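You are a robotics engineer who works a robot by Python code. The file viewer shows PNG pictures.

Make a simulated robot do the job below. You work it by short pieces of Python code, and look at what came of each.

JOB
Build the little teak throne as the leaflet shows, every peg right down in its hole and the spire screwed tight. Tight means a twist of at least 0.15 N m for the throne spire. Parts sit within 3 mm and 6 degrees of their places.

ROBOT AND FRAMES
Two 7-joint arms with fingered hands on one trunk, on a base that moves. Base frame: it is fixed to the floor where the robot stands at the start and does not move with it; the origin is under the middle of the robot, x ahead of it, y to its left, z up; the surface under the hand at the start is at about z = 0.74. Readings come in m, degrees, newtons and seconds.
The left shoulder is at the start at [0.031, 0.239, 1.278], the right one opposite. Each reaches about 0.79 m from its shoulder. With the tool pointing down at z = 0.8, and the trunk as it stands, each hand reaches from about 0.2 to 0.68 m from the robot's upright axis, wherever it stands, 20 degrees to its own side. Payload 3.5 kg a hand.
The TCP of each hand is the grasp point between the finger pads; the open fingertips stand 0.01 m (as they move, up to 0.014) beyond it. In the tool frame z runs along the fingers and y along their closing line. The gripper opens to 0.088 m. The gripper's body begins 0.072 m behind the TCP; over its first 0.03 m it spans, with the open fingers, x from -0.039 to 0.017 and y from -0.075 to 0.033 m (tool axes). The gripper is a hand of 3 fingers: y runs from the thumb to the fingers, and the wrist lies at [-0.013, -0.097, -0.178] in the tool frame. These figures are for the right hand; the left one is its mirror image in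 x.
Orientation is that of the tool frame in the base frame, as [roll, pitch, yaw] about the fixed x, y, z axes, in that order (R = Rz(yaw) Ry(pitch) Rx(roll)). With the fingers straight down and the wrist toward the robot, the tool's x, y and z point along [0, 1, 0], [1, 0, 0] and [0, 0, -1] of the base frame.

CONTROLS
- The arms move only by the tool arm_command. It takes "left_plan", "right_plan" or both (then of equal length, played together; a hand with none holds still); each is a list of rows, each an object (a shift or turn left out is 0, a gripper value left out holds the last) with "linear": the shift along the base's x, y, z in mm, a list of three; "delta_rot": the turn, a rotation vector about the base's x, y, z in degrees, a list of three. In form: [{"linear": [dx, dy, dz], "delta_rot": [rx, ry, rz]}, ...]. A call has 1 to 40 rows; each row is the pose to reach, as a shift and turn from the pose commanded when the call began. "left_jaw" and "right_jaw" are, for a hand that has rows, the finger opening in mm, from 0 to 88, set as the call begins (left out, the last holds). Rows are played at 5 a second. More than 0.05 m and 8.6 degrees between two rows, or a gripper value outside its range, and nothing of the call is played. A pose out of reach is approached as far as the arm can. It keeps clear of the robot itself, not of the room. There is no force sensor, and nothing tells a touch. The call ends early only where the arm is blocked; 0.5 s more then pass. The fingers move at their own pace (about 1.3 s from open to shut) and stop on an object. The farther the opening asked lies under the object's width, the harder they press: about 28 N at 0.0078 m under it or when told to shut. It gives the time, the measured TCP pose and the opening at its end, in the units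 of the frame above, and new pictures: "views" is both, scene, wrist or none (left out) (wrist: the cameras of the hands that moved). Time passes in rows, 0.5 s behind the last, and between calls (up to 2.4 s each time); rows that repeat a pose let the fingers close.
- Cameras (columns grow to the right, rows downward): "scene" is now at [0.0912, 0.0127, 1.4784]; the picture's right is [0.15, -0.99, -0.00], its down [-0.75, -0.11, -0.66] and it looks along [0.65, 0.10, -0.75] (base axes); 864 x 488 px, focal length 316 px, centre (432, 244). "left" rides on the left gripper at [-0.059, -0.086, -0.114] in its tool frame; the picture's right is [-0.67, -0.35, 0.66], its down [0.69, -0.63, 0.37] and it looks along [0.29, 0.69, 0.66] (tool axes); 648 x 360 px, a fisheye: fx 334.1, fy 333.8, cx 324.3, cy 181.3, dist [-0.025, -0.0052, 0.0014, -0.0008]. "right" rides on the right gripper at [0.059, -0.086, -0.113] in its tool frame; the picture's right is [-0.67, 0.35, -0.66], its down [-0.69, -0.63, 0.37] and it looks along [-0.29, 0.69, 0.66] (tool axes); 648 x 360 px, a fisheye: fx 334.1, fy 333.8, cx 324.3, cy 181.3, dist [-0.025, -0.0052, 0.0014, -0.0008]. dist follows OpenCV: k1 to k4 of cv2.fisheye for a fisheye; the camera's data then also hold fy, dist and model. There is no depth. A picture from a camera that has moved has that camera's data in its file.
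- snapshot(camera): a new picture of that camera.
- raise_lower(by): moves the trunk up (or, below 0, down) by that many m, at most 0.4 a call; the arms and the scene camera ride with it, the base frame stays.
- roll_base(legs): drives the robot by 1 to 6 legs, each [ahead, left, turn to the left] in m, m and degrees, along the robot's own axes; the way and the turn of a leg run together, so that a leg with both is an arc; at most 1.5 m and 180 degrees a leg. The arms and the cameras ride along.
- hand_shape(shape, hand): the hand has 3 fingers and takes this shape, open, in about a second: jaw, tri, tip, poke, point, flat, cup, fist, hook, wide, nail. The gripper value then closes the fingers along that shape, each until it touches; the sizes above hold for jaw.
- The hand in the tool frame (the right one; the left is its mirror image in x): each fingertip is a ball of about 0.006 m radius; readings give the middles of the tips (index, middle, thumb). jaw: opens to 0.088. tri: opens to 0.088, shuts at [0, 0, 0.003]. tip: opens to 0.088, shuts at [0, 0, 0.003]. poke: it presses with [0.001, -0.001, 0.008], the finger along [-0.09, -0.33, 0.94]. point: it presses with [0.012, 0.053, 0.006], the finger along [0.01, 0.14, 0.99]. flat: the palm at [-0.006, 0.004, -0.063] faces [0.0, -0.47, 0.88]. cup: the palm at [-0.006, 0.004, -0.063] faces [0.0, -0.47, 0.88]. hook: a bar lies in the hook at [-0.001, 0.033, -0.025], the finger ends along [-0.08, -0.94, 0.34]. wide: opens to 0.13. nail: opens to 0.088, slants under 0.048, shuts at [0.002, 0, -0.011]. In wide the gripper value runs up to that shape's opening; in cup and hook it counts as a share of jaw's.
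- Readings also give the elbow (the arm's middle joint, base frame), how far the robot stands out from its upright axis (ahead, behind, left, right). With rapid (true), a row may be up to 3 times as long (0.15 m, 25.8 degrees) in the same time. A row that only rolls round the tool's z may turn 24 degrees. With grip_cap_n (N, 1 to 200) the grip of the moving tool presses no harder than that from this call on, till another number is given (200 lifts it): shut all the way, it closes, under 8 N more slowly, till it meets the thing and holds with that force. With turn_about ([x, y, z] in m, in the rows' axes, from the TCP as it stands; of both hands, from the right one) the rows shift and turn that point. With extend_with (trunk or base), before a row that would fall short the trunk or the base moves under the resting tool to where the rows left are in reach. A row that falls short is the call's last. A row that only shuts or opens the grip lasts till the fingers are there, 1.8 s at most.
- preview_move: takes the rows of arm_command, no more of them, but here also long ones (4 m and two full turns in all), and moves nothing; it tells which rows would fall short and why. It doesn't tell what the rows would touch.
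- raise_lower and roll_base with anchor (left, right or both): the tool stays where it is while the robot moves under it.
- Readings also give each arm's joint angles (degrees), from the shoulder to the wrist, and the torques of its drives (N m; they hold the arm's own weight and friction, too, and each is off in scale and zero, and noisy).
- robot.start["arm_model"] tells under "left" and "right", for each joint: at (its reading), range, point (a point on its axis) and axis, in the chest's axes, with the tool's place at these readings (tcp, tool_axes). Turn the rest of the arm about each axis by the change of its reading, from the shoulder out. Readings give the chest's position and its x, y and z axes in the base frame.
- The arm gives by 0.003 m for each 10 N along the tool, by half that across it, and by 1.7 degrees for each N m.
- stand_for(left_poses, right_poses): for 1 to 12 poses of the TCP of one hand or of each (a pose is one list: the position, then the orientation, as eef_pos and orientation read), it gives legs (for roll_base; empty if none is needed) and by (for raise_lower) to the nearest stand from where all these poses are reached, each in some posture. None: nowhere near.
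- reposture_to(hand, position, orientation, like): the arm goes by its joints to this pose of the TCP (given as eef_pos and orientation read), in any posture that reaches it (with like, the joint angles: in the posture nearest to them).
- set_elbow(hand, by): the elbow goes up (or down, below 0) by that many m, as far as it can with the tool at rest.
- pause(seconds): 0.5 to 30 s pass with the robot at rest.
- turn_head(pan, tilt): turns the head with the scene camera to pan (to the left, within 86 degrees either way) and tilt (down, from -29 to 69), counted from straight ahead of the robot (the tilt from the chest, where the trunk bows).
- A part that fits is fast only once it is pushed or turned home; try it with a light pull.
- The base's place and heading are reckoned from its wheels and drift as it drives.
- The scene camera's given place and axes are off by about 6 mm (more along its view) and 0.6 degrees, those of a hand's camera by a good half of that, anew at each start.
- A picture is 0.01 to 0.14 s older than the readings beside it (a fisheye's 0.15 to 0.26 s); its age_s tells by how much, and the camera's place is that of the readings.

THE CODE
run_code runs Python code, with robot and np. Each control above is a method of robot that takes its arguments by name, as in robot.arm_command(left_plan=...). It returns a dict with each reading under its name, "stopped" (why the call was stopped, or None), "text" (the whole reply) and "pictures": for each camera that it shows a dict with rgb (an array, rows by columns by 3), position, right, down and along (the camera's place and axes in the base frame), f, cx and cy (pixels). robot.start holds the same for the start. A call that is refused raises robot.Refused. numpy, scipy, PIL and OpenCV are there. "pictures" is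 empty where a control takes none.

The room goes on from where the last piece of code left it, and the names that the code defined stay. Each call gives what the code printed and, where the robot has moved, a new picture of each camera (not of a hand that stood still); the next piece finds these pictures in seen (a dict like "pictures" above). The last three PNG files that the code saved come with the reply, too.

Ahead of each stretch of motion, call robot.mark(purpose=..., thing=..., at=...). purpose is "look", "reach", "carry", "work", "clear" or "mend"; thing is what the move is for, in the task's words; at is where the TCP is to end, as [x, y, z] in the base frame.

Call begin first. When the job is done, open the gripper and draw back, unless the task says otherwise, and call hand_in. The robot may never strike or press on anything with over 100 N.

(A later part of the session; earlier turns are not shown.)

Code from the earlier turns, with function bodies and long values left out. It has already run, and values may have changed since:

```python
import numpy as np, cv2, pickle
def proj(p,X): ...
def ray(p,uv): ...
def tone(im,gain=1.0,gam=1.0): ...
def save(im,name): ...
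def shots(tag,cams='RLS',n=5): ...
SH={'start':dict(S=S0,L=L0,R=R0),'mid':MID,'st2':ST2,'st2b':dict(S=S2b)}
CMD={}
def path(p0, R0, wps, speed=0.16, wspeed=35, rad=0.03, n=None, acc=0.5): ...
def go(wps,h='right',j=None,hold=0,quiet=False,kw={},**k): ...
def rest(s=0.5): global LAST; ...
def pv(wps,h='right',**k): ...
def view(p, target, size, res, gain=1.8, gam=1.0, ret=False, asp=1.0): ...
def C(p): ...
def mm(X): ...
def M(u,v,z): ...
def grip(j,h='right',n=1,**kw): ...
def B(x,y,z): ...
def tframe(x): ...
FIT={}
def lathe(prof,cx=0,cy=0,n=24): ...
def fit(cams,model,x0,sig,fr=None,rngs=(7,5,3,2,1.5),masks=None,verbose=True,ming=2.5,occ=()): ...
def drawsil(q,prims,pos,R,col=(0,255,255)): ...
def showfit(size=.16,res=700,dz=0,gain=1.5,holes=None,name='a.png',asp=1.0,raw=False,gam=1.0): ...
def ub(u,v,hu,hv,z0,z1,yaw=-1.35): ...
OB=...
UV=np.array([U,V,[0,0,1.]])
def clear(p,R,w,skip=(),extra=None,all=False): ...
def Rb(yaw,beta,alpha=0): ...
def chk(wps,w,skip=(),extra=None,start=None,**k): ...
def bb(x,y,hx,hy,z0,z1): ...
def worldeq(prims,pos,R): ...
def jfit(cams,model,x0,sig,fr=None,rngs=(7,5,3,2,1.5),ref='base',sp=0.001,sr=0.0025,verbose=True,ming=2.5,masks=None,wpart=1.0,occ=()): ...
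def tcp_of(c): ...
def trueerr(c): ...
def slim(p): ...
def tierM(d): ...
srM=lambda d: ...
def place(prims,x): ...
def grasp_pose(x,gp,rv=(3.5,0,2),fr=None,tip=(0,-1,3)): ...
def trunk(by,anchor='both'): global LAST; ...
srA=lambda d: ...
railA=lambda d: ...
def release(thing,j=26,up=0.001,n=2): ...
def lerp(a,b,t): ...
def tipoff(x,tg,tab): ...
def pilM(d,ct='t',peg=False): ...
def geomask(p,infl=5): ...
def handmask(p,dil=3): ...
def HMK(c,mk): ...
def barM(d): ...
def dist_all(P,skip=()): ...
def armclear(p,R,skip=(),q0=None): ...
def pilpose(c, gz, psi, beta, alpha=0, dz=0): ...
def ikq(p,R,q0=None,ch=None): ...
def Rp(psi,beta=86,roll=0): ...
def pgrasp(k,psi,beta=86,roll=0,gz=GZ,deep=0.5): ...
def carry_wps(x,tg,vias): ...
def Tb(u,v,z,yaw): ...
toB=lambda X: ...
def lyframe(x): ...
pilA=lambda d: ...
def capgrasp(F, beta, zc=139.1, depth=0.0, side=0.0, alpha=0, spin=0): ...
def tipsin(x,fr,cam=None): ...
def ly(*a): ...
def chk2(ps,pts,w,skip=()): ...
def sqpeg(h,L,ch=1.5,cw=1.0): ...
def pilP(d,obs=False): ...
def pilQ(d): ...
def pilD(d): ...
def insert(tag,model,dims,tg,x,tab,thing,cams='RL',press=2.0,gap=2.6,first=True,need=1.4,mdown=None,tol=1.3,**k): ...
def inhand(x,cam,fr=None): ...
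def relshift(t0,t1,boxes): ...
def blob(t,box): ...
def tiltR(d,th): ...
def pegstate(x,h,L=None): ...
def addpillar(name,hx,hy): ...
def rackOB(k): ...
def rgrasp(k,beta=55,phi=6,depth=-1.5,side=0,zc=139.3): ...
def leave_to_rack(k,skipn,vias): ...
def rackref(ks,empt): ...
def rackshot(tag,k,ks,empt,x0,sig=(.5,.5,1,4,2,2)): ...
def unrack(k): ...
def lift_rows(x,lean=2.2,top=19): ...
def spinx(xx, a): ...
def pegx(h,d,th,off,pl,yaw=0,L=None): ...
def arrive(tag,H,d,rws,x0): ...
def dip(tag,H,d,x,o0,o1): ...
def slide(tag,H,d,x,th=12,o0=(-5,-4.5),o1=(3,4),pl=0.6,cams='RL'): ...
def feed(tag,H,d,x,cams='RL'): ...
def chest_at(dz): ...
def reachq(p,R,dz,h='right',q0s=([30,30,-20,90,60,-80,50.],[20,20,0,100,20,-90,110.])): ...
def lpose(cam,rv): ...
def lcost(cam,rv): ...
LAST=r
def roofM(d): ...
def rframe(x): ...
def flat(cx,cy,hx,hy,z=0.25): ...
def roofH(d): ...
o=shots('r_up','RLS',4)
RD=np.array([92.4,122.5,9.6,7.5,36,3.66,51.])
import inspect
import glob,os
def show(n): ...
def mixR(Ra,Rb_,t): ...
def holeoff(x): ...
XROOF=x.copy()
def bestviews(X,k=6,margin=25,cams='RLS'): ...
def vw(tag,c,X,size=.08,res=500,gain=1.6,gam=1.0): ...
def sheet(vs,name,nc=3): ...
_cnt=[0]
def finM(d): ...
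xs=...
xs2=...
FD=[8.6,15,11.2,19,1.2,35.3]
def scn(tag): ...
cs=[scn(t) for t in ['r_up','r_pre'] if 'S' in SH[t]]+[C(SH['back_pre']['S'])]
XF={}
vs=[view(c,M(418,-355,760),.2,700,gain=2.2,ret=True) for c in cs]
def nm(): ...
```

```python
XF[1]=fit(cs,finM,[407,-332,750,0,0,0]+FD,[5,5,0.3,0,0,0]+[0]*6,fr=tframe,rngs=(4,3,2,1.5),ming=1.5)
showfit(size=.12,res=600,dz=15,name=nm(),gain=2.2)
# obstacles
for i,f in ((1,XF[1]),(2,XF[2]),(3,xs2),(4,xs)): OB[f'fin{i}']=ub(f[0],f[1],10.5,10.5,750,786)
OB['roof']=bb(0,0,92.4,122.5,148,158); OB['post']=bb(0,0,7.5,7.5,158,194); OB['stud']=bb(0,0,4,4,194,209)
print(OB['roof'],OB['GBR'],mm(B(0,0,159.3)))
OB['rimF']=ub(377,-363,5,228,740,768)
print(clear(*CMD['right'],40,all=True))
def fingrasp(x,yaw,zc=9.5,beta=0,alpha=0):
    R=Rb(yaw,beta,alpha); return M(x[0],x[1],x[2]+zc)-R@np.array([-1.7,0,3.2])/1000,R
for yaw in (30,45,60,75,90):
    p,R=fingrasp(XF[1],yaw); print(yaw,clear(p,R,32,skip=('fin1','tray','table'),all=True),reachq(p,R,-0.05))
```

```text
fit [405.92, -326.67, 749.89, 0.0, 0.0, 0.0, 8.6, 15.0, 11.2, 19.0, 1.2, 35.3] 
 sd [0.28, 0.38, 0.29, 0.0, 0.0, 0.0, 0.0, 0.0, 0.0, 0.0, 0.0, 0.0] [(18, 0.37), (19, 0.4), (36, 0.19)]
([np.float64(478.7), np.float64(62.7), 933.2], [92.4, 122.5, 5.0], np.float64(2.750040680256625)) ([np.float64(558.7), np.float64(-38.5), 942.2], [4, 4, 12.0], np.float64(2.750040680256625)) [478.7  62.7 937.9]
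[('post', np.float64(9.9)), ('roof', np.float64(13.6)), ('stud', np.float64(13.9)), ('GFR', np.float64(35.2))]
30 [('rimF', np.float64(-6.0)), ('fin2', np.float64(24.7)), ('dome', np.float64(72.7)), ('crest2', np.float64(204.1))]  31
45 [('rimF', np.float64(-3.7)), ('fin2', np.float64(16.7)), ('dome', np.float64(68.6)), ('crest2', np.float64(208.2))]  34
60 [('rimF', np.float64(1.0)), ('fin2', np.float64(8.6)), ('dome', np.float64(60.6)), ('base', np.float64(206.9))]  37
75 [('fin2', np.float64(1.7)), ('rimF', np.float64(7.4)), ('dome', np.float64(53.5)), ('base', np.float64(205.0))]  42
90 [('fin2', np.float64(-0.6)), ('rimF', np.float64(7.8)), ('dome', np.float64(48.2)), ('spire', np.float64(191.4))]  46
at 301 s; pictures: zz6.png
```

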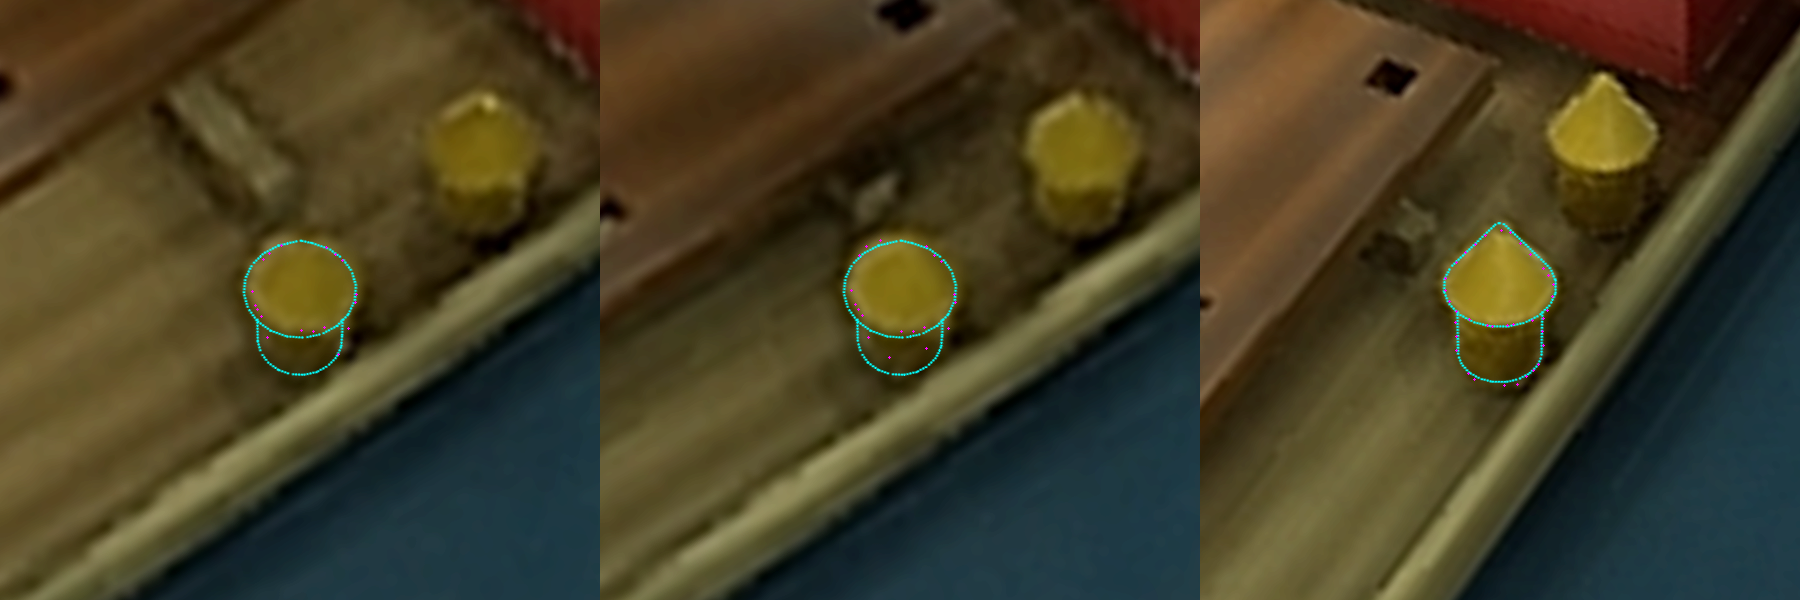

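```python
def fincl(P,S,skip=()):
    D={}
    for i,f in XF.items():
        if i in skip: continue
        r=np.hypot(P[:,0]-f[0],P[:,1]-f[1]); z=P[:,2]-f[2]
        prof=np.array([(8.6,z_) for z_ in np.linspace(0,15,6)]+[(11.2-10*t,19+16.3*t) for t in np.linspace(0,1,8)])
        D[f'F{i}']=(np.hypot(np.maximum(r[:,None]-prof[:,0],0),z[:,None]-prof[:,1]).min(1)-S[:,3]).min()
    return D
XF[3]=xs2; XF[4]=xs
for i in range(1,5): OB.pop(f'fin{i}',None)
OB['rest1']=ub(520,-331,85,4,750,759)
for yaw in (55,62,70,78,90,105,115):
    p,R=fingrasp(XF[1],yaw); print(yaw,clear(p,R,30,skip=('tray','table'),extra=fincl,all=True))
c0,R0=CMD['right']; m0=mm(c0)
pg,Rg=fingrasp(XF[1],68); mg=mm(pg)
ppre=pg+[0,0,0.045]
zt=R0[:,2]
wps=[(c0-zt*0.03+[0,0,0.012],R0),(M(m0[0]-25,-110,1005),mixR(R0,Rg,0.35)),(M(mg[0],mg[1]+25,900),Rg),(ppre,Rg)]
chk(wps,30,extra=fincl,rad=0.03); pv(wps,speed=0.18,wspeed=50)
ps=path(c0,R0,wps,speed=0.18,wspeed=50)
for p,R in ps: print(mm(p),clear(p,R,30,extra=fincl,all=True)[:2])
```

```text
55 [('rimF', np.float64(-0.4)), ('F1', np.float64(7.0)), ('rest1', np.float64(9.5)), ('F2', np.float64(16.2))]
62 [('rimF', np.float64(2.2)), ('F1', np.float64(7.0)), ('rest1', np.float64(12.2)), ('F2', np.float64(12.8))]
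70 [('rimF', np.float64(5.4)), ('F1', np.float64(7.0)), ('F2', np.float64(9.3)), ('rest1', np.float64(15.2))]
78 [('F2', np.float64(6.4)), ('F1', np.float64(7.0)), ('rimF', np.float64(8.9)), ('rest1', np.float64(18.3))]
90 [('F2', np.float64(3.7)), ('F1', np.float64(7.0)), ('rimF', np.float64(7.9)), ('rest1', np.float64(22.7))]
105 [('rimF', np.float64(0.9)), ('F2', np.float64(3.8)), ('F1', np.float64(7.0)), ('rest1', np.float64(23.2))]
115 [('rimF', np.float64(-2.8)), ('F2', np.float64(6.1)), ('F1', np.float64(7.0)), ('rest1', np.float64(19.6))]
min clear 4.8 post at [476.8  56.9 972.1]
16 every row is in reach
[476.8  54.8 974.5] [('post', np.float64(5.2)), ('stud', np.float64(8.2))]
[475.6  33.2 989.9] [('stud', np.float64(17.4)), ('post', np.float64(20.0))]
[4.710e+02 6.000e-01 9.977e+02] [('roof', np.float64(45.5)), ('stud', np.float64(45.7))]
[ 464.8  -34.6 1000. ] [('GFR', np.float64(46.6)), ('roof', np.float64(48.8))]
[ 458.7  -69.8 1002.3] [('GFR', np.float64(50.9)), ('roof', np.float64(52.5))]
[ 452.3 -104.3 1001.4] [('roof', np.float64(64.4)), ('GFR', np.float64(72.0))]
[ 445.2 -136.4  990.5] [('roof', np.float64(75.3)), ('GFR', np.float64(87.6))]
[ 437.5 -167.   973.6] [('roof', np.float64(89.9)), ('GFR', np.float64(103.0))]
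[ 429.9 -197.7  956.8] [('roof', np.float64(111.5)), ('PFR', np.float64(122.9))]
[ 422.3 -228.4  939.9] [('roof', np.float64(134.3)), ('PFR', np.float64(143.6))]
[ 414.7 -259.1  923. ] [('F1', np.float64(136.7)), ('rimF', np.float64(146.7))]
[ 407.8 -287.9  904.6] [('F1', np.float64(112.6)), ('rimF', np.float64(129.1))]
[ 404.5 -306.4  877.7] [('F1', np.float64(84.9)), ('F2', np.float64(97.4))]
[ 404.3 -316.3  843.5] [('F1', np.float64(51.7)), ('F2', np.float64(63.3))]
[ 404.3 -323.6  816.7] [('F1', np.float64(28.7)), ('F2', np.float64(38.6))]
[ 404.3 -326.   807.6] [('F1', np.float64(21.8)), ('F2', np.float64(31.2))]
at 301 s; pictures: scene
```

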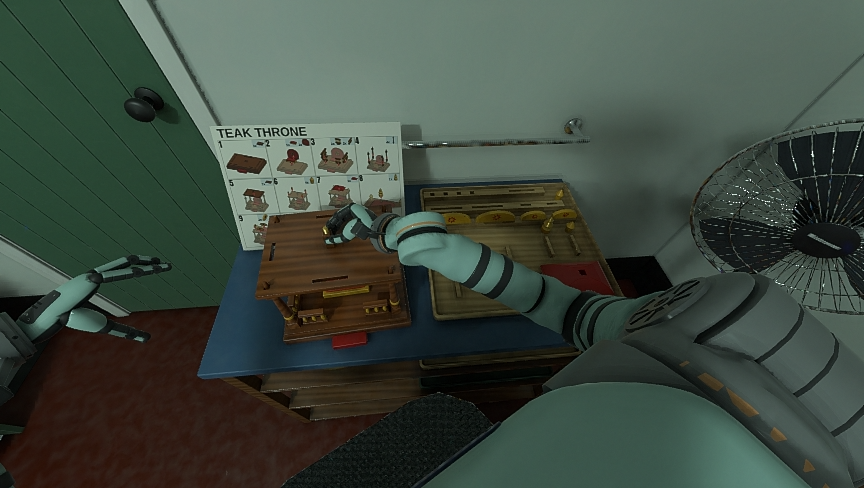

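```python
pg,Rg=fingrasp(XF[1],74); mg=mm(pg); ppre=pg+[0,0,0.042]
wps=[(c0-zt*0.03+[0,0,0.012],R0),(M(m0[0]-25,-110,1005),mixR(R0,Rg,0.35)),(M(mg[0],mg[1]+20,900),Rg),(ppre,Rg)]
release('roof',j=30,up=0.0015,n=2)
robot.mark(purpose="reach",thing="finial",at=pg.tolist())
go(wps,speed=0.18,wspeed=50)
rest(); o=shots('f1_pre','RLS',4)
xr2=jfit([C(o['L']),C(o['S'])],roofH,np.r_[XROOF[:6],RD],[2,2,2,1,1,1]+[0]*7,sp=0.0015,sr=0.003,rngs=(4,3,2,1.5))
Sc=FIT['cams'][1]
x=fit([C(o['R']),Sc],finM,XF[1],[4,4,0.7,0,0,0]+[0]*6,fr=tframe,rngs=(7,5,3,2,1.5),ming=1.5)
showfit(size=.12,res=700,dz=15,name=nm(),gain=1.8,raw=True)
```

```text
Traceback (most recent call last):
  File "code194", line 5, in <module>
    go(wps,speed=0.18,wspeed=50)
    ~~^^^^^^^^^^^^^^^^^^^^^^^^^^
  File "code22", line 12, in play
    r=robot.arm_command(**a,**kw); LAST=r
Refused: row 7 steps farther than a row can; nothing moved
at 303 s; pictures: scene, right
```

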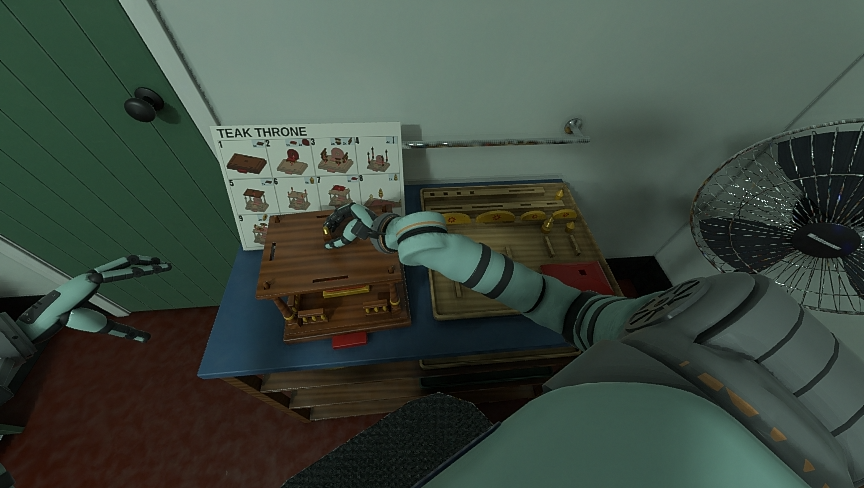

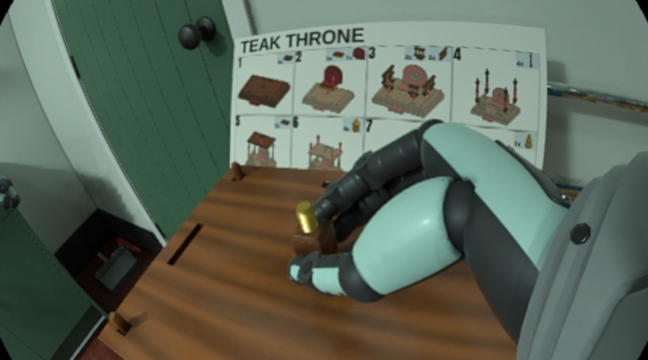

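```python
go(wps,speed=0.18,wspeed=38)
rest(); o=shots('f1_pre','RLS',4)
xr2=jfit([C(o['L']),C(o['S'])],roofH,np.r_[XROOF[:6],RD],[2,2,2,1,1,1]+[0]*7,sp=0.0015,sr=0.003,rngs=(4,3,2,1.5))
Sc=FIT['cams'][1]
x=fit([C(o['R']),Sc],finM,XF[1],[4,4,0.7,0,0,0]+[0]*6,fr=tframe,rngs=(7,5,3,2,1.5),ming=1.5)
showfit(size=.12,res=700,dz=15,name=nm(),gain=1.8,raw=True)
```

```text
right at [ 403.7 -326.2  804.3] err uvz [-0.6 -0.  -0.3] rot [-0.3  0.2 -0.1] w 0.0294 q [-25, 77, -14, 108, 114, -34, -56] elb [ 0.202 -0.554  1.159]
fit [-0.04, -0.05, 159.32, -0.17, -0.05, -0.03, 92.4, 122.5, 9.6, 7.5, 36.0, 3.66, 51.0] 
 sd [0.24, 0.23, 0.25, 0.09, 0.08, 0.08, 0.0, 0.0, 0.0, 0.0, 0.0, 0.0, 0.0]
   left [ 0.7  0.1  0.3  0.1 -0.5 -0.1] (460, 0.18) [(129, 0.08), (549, 0.26)]
   scene [ 0.5 -0.4 -0.7 -0.4  1.   0.7] (362, 0.23) [(70, 0.18), (173, 0.29)]
fit [406.39, -329.45, 749.72, 0.0, 0.0, 0.0, 8.6, 15.0, 11.2, 19.0, 1.2, 35.3] 
 sd [0.27, 0.21, 0.46, 0.0, 0.0, 0.0, 0.0, 0.0, 0.0, 0.0, 0.0, 0.0] [(77, 0.35), (20, 0.17)]
at 308 s; pictures: scene, right, zz7.png
```

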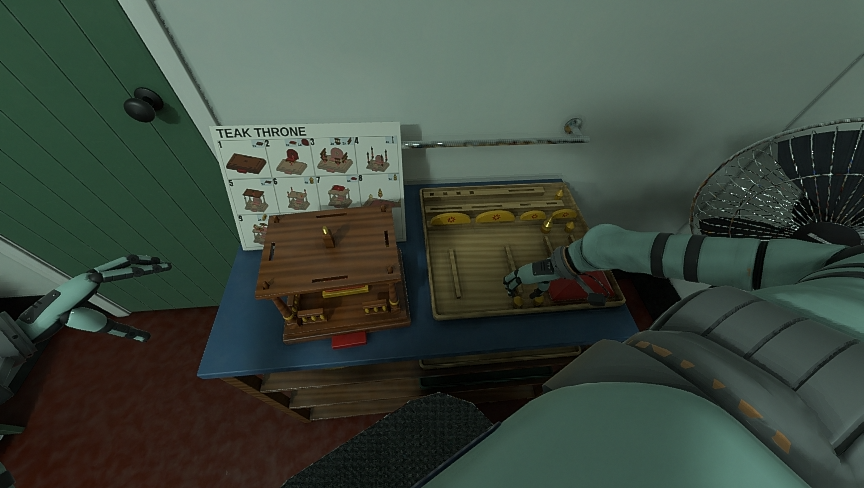

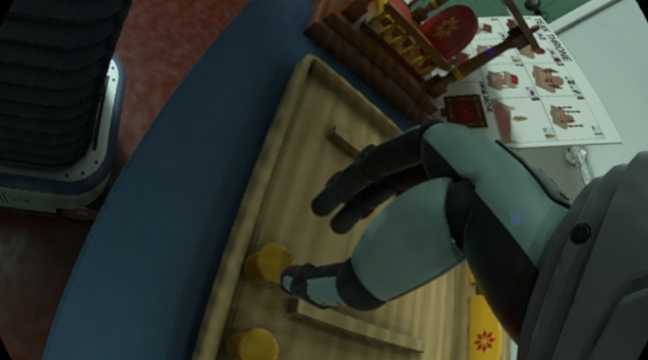

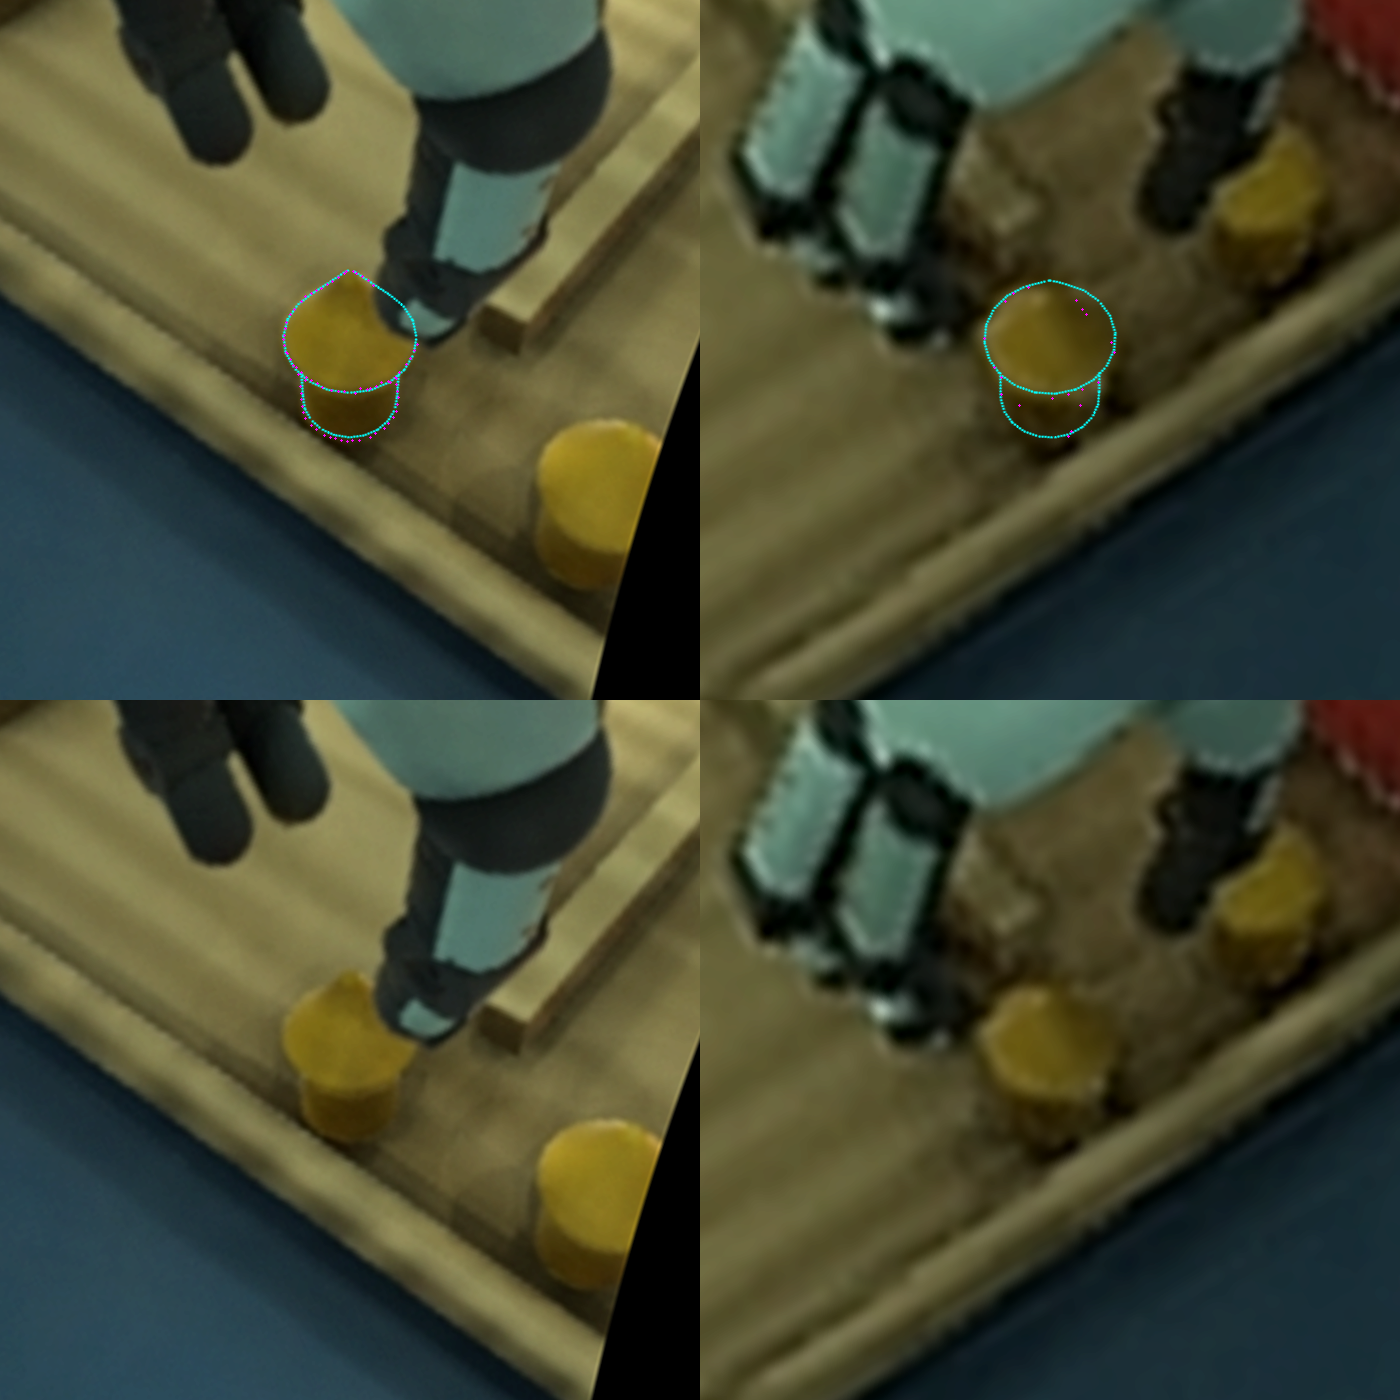

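```python
XROOF=xr2.copy()
Rc=C(o['R'])
x1=fit([Rc],finM,x,[4,4,0.3,0,0,0,.5,0,.5,2,.4,2],fr=tframe,rngs=(3,2,1.5),ming=1.5)
showfit(size=.06,res=700,dz=15,name=nm(),gain=1.8,raw=True)
tipsin(x1,tframe,Rc); trueerr(Rc); print(LAST['right_fingertips'])
x2=fit([Rc],finM,np.r_[XF[2][:2]+[0,-2.5],x1[2:]],[4,4,0.01,0,0,0]+[0]*6,fr=tframe,rngs=(6,3,2,1.5),ming=1.5)
```

```text
fit [405.84, -329.84, 749.72, 0.0, 0.0, 0.0, 8.8, 15.0, 11.05, 20.21, 1.23, 35.96] 
 sd [0.24, 0.19, 0.3, 0.0, 0.0, 0.0, 0.14, 0.0, 0.09, 0.38, 0.38, 0.67] [(80, 0.17)]
tips in part frame [[-0.5, 25.7, 53.0], [13.8, 21.2, 52.3], [-7.2, -17.0, 53.0]]
true tcp - cmd [0.6 0.8 1. ] [-0.18  0.18 -0.07]
[[0.0054, 0.0206, 0.0028], [-0.0096, 0.0202, 0.0034], [0.0, -0.0223, 0.0029]]
fit [407.55, -378.42, 749.72, 0.0, 0.0, 0.0, 8.8, 15.0, 11.05, 20.21, 1.23, 35.96] 
 sd [0.08, 0.09, 0.01, 0.0, 0.0, 0.0, 0.0, 0.0, 0.0, 0.0, 0.0, 0.0] [(59, 0.22)]
at 308 s; pictures: zz8.png
```

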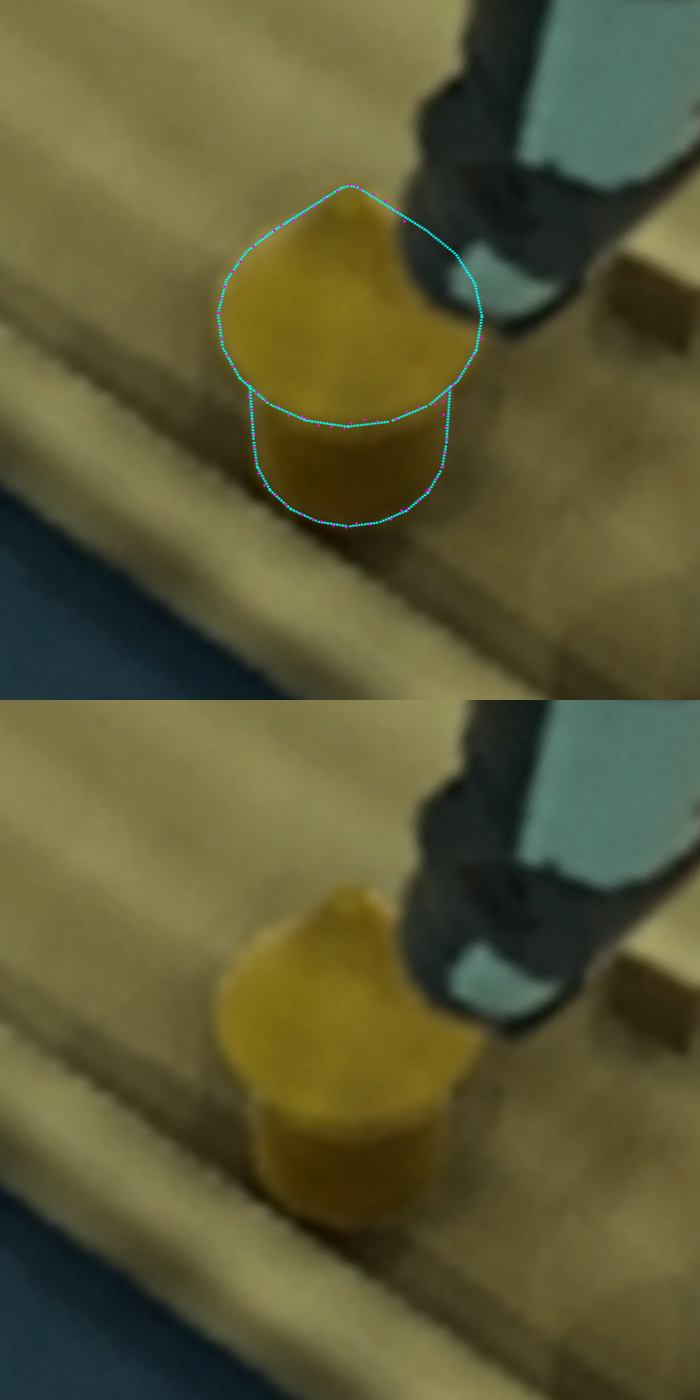

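```python
FD=[8.8,15,11.05,20.0,1.2,35.8]
XF[1]=np.r_[x1[:6],FD]; XF[2]=np.r_[x2[:6],FD]
def fintarget(x,R,cam,zc=9.0,ax=(-2.0,-0.6)):
    d=tcp_of(cam)[0]-CMD['right'][0]
    return M(x[0],x[1],x[2]+zc)-R@np.array([ax[0],ax[1],3.1])/1000-d
pg=fintarget(XF[1],Rg,Rc); print(mm(pg),clear(pg,Rg,30,skip=('tray','table'),extra=fincl,all=True))
robot.mark(purpose="reach",thing="finial",at=pg.tolist())
go([(pg+[0,0,0.022],Rg),(pg,Rg)],speed=0.06,rad=0.012)
grip(0,grip_cap_n=200)
rest(); o=shots('f1_g','RS',4); Rc=C(o['R'])
x=fit([Rc],finM,XF[1],[2,2,1,0,3,3]+[0]*6,fr=tframe,rngs=(7,5,3,2,1.5),ming=1.5)
showfit(size=.07,res=700,dz=15,name=nm(),gain=1.8,raw=True); print(inhand(x,Rc,tframe)); tipsin(x,tframe,Rc)
```

```text
[ 403.5 -329.5  760.9] [('rimF', np.float64(6.0)), ('F2', np.float64(6.6)), ('F1', np.float64(6.8)), ('rest1', np.float64(15.2))]
right at [ 404.5 -329.7  762.5] err uvz [ 1.  -0.2  1.6] rot [-0.3  0.1 -0.1] w 0.0294 q [-20, 70, -18, 100, 114, -36, -61] elb [ 0.196 -0.54   1.118]
right at [ 404.4 -329.8  762.6] err uvz [ 0.9 -0.3  1.7] rot [-0.3  0.1 -0.1] w 0.0095 q [-20, 70, -18, 100, 114, -36, -61] elb [ 0.194 -0.539  1.12 ]
fit [408.58, -327.76, 750.41, 0.0, -0.65, 0.49, 8.8, 15.0, 11.05, 20.0, 1.2, 35.8] 
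 sd [0.78, 0.52, 0.93, 0.0, 2.92, 2.92, 0.0, 0.0, 0.0, 0.0, 0.0, 0.0] [(11, 0.17)]
(array([-3.4,  2.8, 12.8]), array([ 0.53, -0.25, 73.89]))
tips in part frame [[-7.8, 3.0, 10.5], [4.7, -0.6, 9.9], [-4.5, -5.2, 11.1]]
at 311 s; pictures: scene, right, zz9.png
```

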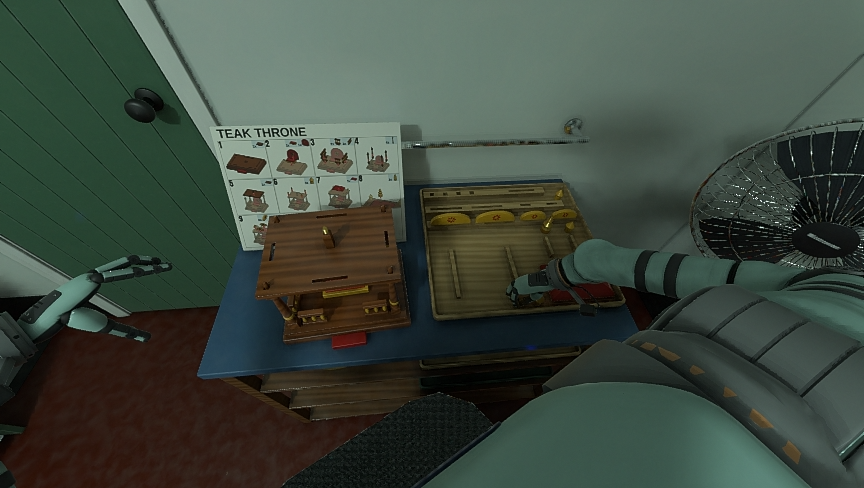

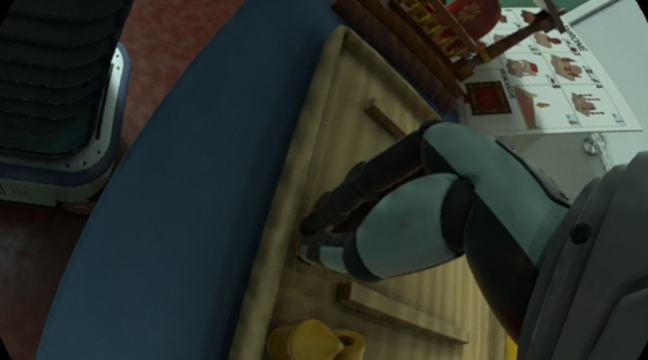

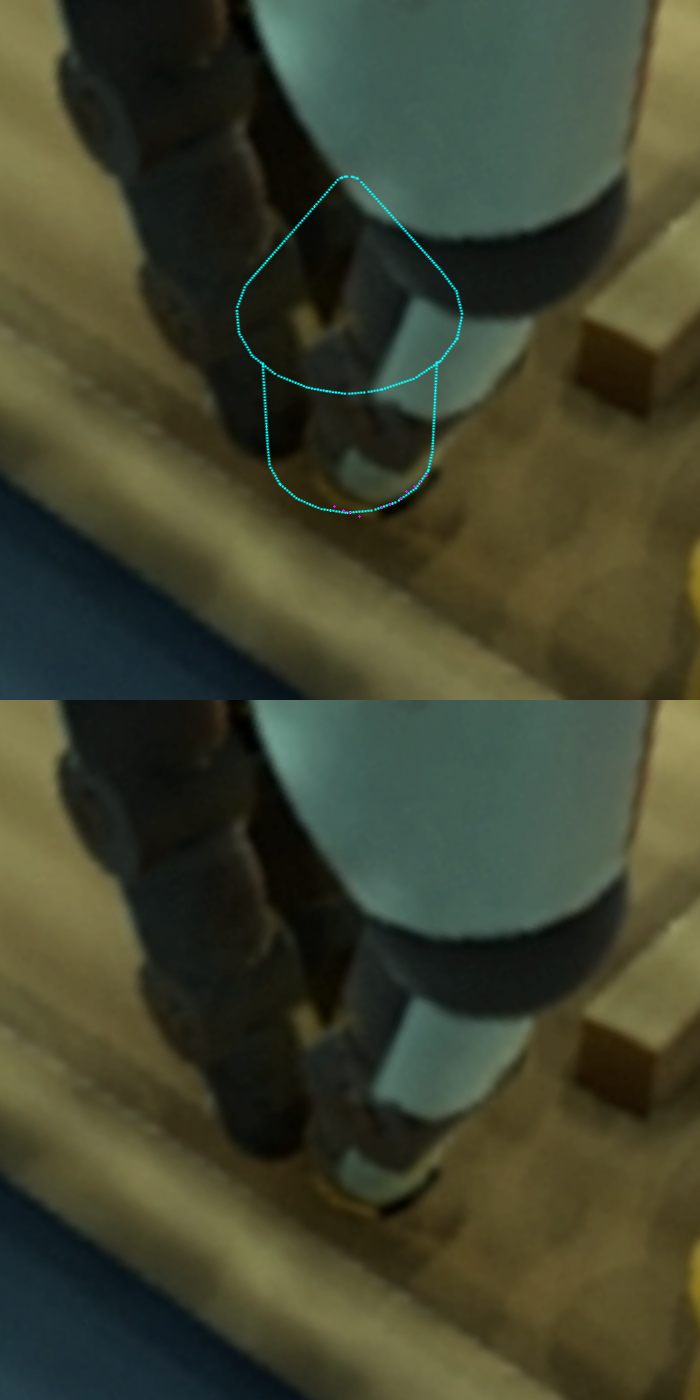

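```python
print(LAST['right_gripper_width'],LAST['right_fingertips'])
im=o['R']['rgb']; crop=cv2.resize(tone(im[280:360,240:400],2.0,1.0),None,fx=8,fy=8,interpolation=cv2.INTER_CUBIC); save(crop,nm())
sheet([view(Rc,M(412,-380,760),.14,900,gain=2.2),view(C(o['S']),M(412,-370,760),.14,900,gain=2.5)],nm(),2)
```

```text
0.0 [[0.0049, 0.0036, 0.0022], [-0.0081, 0.0036, 0.0029], [-0.0005, -0.0033, 0.0016]]
at 311 s; pictures: zz10.png, zz11.png
```

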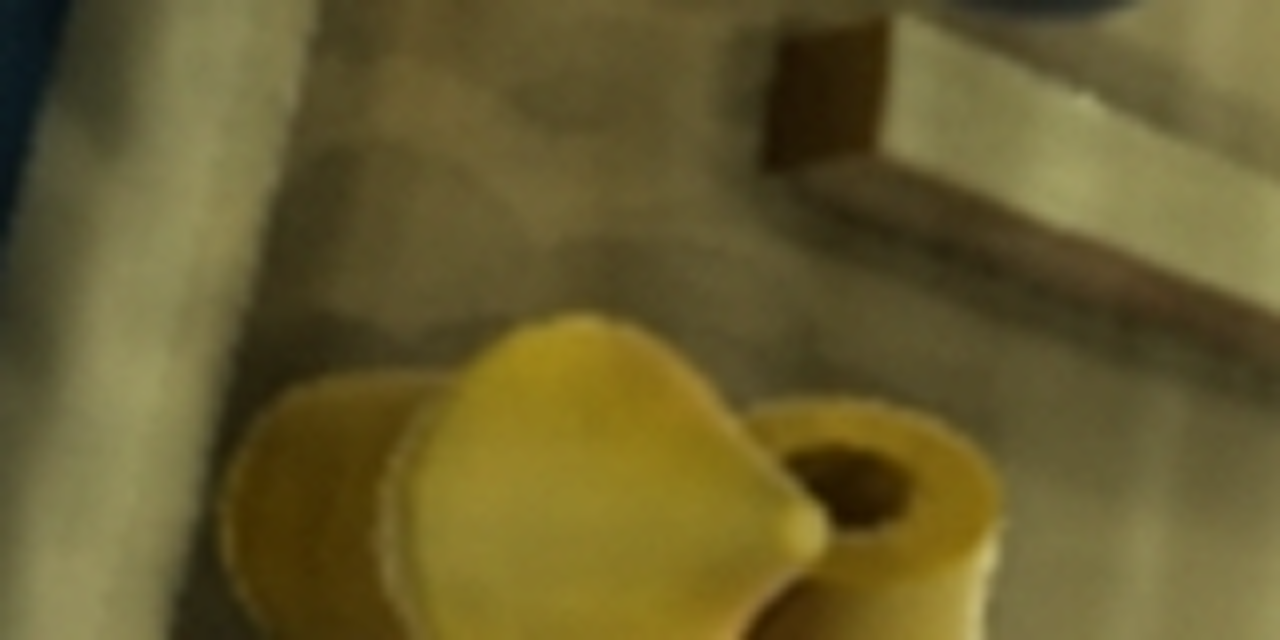

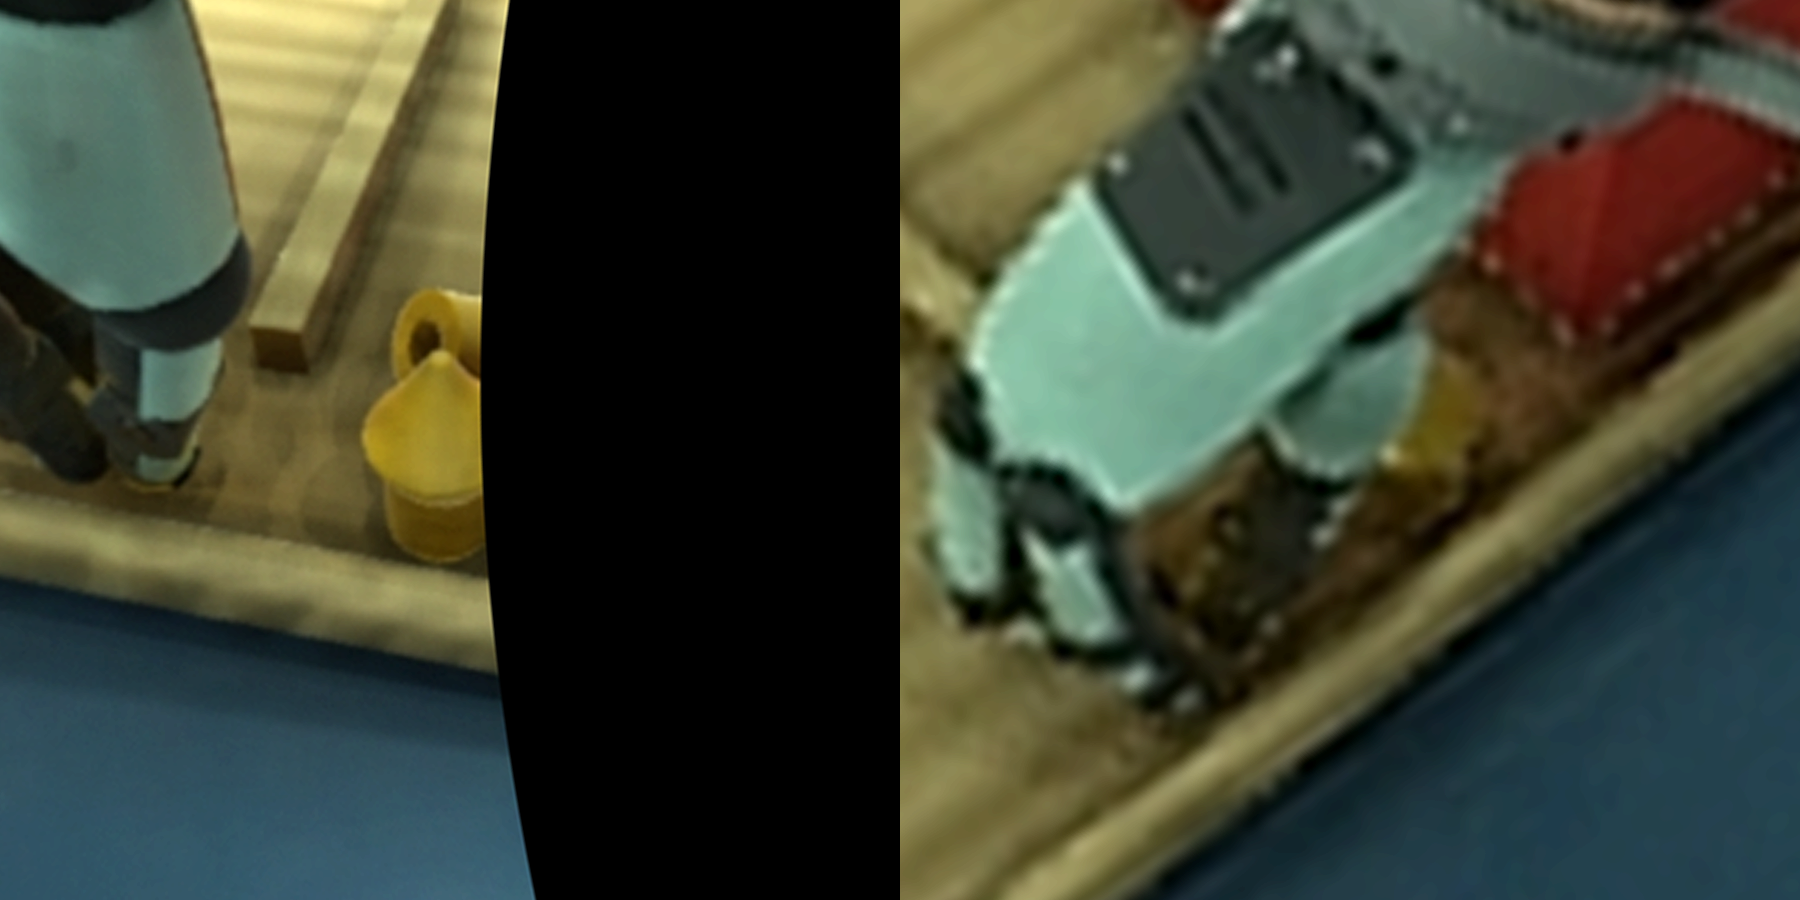

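```python
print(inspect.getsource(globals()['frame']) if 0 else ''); show('frame')
def lieframe(x):
    # x: u,v,z of the bottom face's centre; azimuth of the tip (0 = +u), elevation of the tip
    a,e=np.radians(x[3]),np.radians(x[4]); zax=np.array([np.cos(a)*np.cos(e),np.sin(a)*np.cos(e),np.sin(e)])@UV
    yax=np.cross([0,0,1.],zax); yax/=np.linalg.norm(yax); return M(*x[:3]),np.stack([np.cross(yax,zax),yax,zax],1)
def finH(d):
    return finM(d)+[(lathe([(d[6],-0.25),(d[6],-0.23)],n=20),'k')]
x2=fit([Rc],finM,XF[2],[3,3,0.01,0,0,0]+[0]*6,fr=tframe,rngs=(6,3,2,1.5),ming=1.5)
q=view(Rc,M(418,-375,760),.07,900,gain=2.2,ret=True); drawsil(q,finM(FD),*tframe(x2))
g0=[432,-372,758.5,-80,6.4,0]+FD+[4]
drawsil(q,finH(g0[6:]),*lieframe(g0)); save(q['rgb'],nm())
```

```text
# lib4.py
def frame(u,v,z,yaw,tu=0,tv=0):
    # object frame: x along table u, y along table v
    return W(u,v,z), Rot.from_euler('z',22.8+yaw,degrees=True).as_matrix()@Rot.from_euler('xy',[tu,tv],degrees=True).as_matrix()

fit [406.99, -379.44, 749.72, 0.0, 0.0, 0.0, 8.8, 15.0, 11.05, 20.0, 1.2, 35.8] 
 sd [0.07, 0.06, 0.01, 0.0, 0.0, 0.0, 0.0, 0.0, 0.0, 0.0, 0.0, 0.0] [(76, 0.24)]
at 311 s; pictures: zz12.png
```

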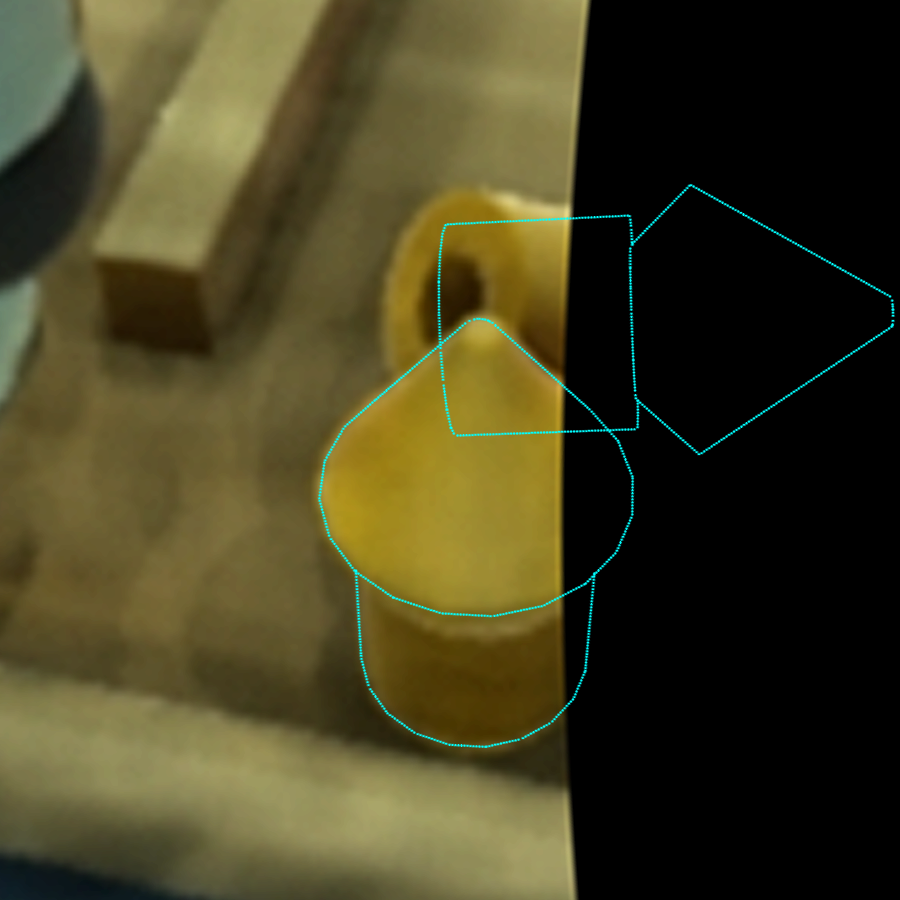

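```python
oc=worldeq(finM(FD),*tframe(x2))
def finB(d):
    return [(lathe([(d[0],0),(d[0],d[1])],n=24),'a'),(lathe([(d[6],-0.25),(d[6],-0.23)],n=20),'k')]
best=None
for az in(-55,-45):
    g0=[436,-373,758.5,az,6.4,0]+FD+[4]
    xl=fit([Rc],finB,g0,[4,4,0.3,20,1,0]+[0]*6+[1],fr=lieframe,rngs=(6,4,3,2,1.5),ming=1.0,occ=oc)
q=view(Rc,M(432,-375,760),.05,900,gain=2.2,ret=True); drawsil(q,finH(xl[6:]),*lieframe(xl))
ob=FIT['obs'][0]
for a in proj(q,Rc['position']+ray(Rc,ob[:,4:6])): cv2.circle(q['rgb'],(int(a[0]),int(a[1])),2,(255,0,255),-1)
save(q['rgb'],nm())
```

```text
fit [436.35, -373.08, 758.5, -50.53, 6.22, 0.0, 8.8, 15.0, 11.05, 20.0, 1.2, 35.8, 3.89] 
 sd [0.43, 0.24, 0.3, 2.3, 0.92, 0.0, 0.0, 0.0, 0.0, 0.0, 0.0, 0.0, 0.6] [(24, 0.54)]
fit [434.73, -373.11, 758.5, -26.45, 6.43, 0.0, 8.8, 15.0, 11.05, 20.0, 1.2, 35.8, 5.18] 
 sd [0.37, 0.23, 0.3, 1.69, 0.88, 0.0, 0.0, 0.0, 0.0, 0.0, 0.0, 0.0, 0.28] [(24, 0.29)]
at 311 s; pictures: zz13.png
```

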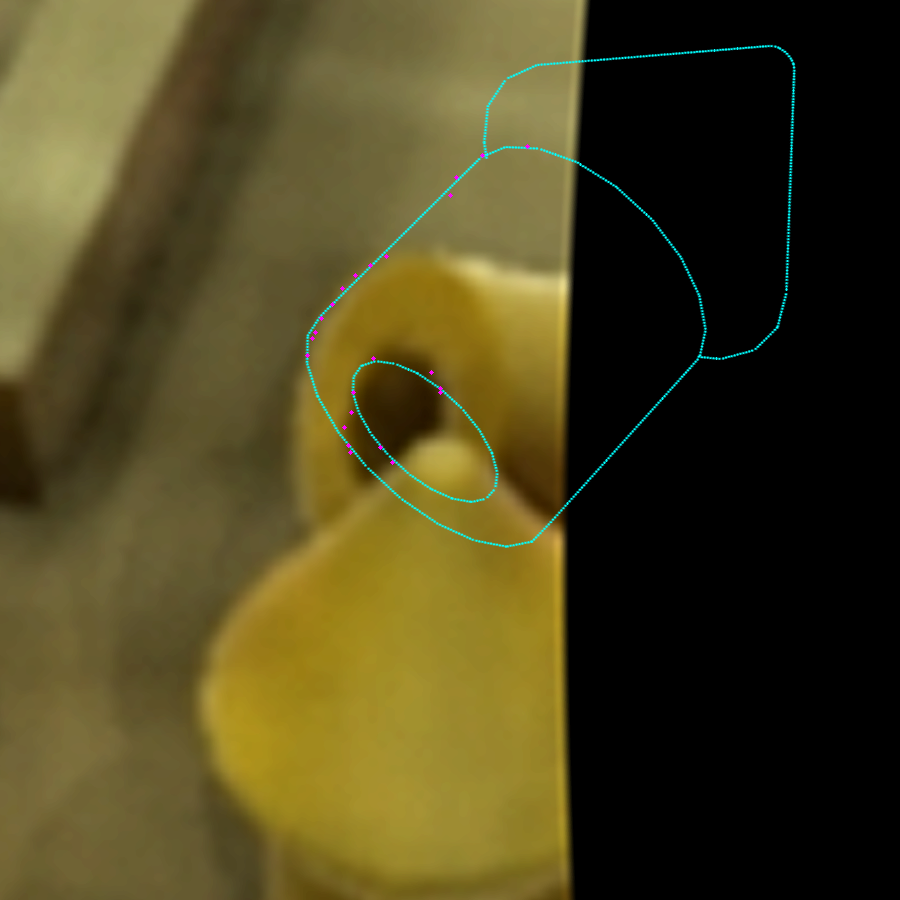

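```python
def guess(px,z):
    d=ray(q,np.array([px],float))[0]; t=(z/1000-Rc['position'][2])/d[2]; return mm(Rc['position']+t*d)
g=guess((400,412),769.5); print(g)
g0=[g[0],g[1],g[2],-75,-30,0]+FD+[4]
xl=fit([Rc],finB,g0,[4,4,2,20,10,0]+[0]*6+[1],fr=lieframe,rngs=(4,3,2,1.5,1.5),ming=1.0,occ=oc)
q2=view(Rc,M(428,-375,765),.05,900,gain=2.2,ret=True); drawsil(q2,finH(xl[6:]),*lieframe(xl))
ob=FIT['obs'][0]
for a in proj(q2,Rc['position']+ray(Rc,ob[:,4:6])): cv2.circle(q2['rgb'],(int(a[0]),int(a[1])),2,(255,0,255),-1)
save(q2['rgb'],nm())
```

```text
[ 425.2 -373.8  769.5]
fit [423.99, -373.8, 770.04, -52.93, -32.32, 0.0, 8.8, 15.0, 11.05, 20.0, 1.2, 35.8, 3.84] 
 sd [1.5, 0.36, 1.43, 1.85, 1.63, 0.0, 0.0, 0.0, 0.0, 0.0, 0.0, 0.0, 0.14] [(42, 0.12)]
at 311 s; pictures: zz14.png
```

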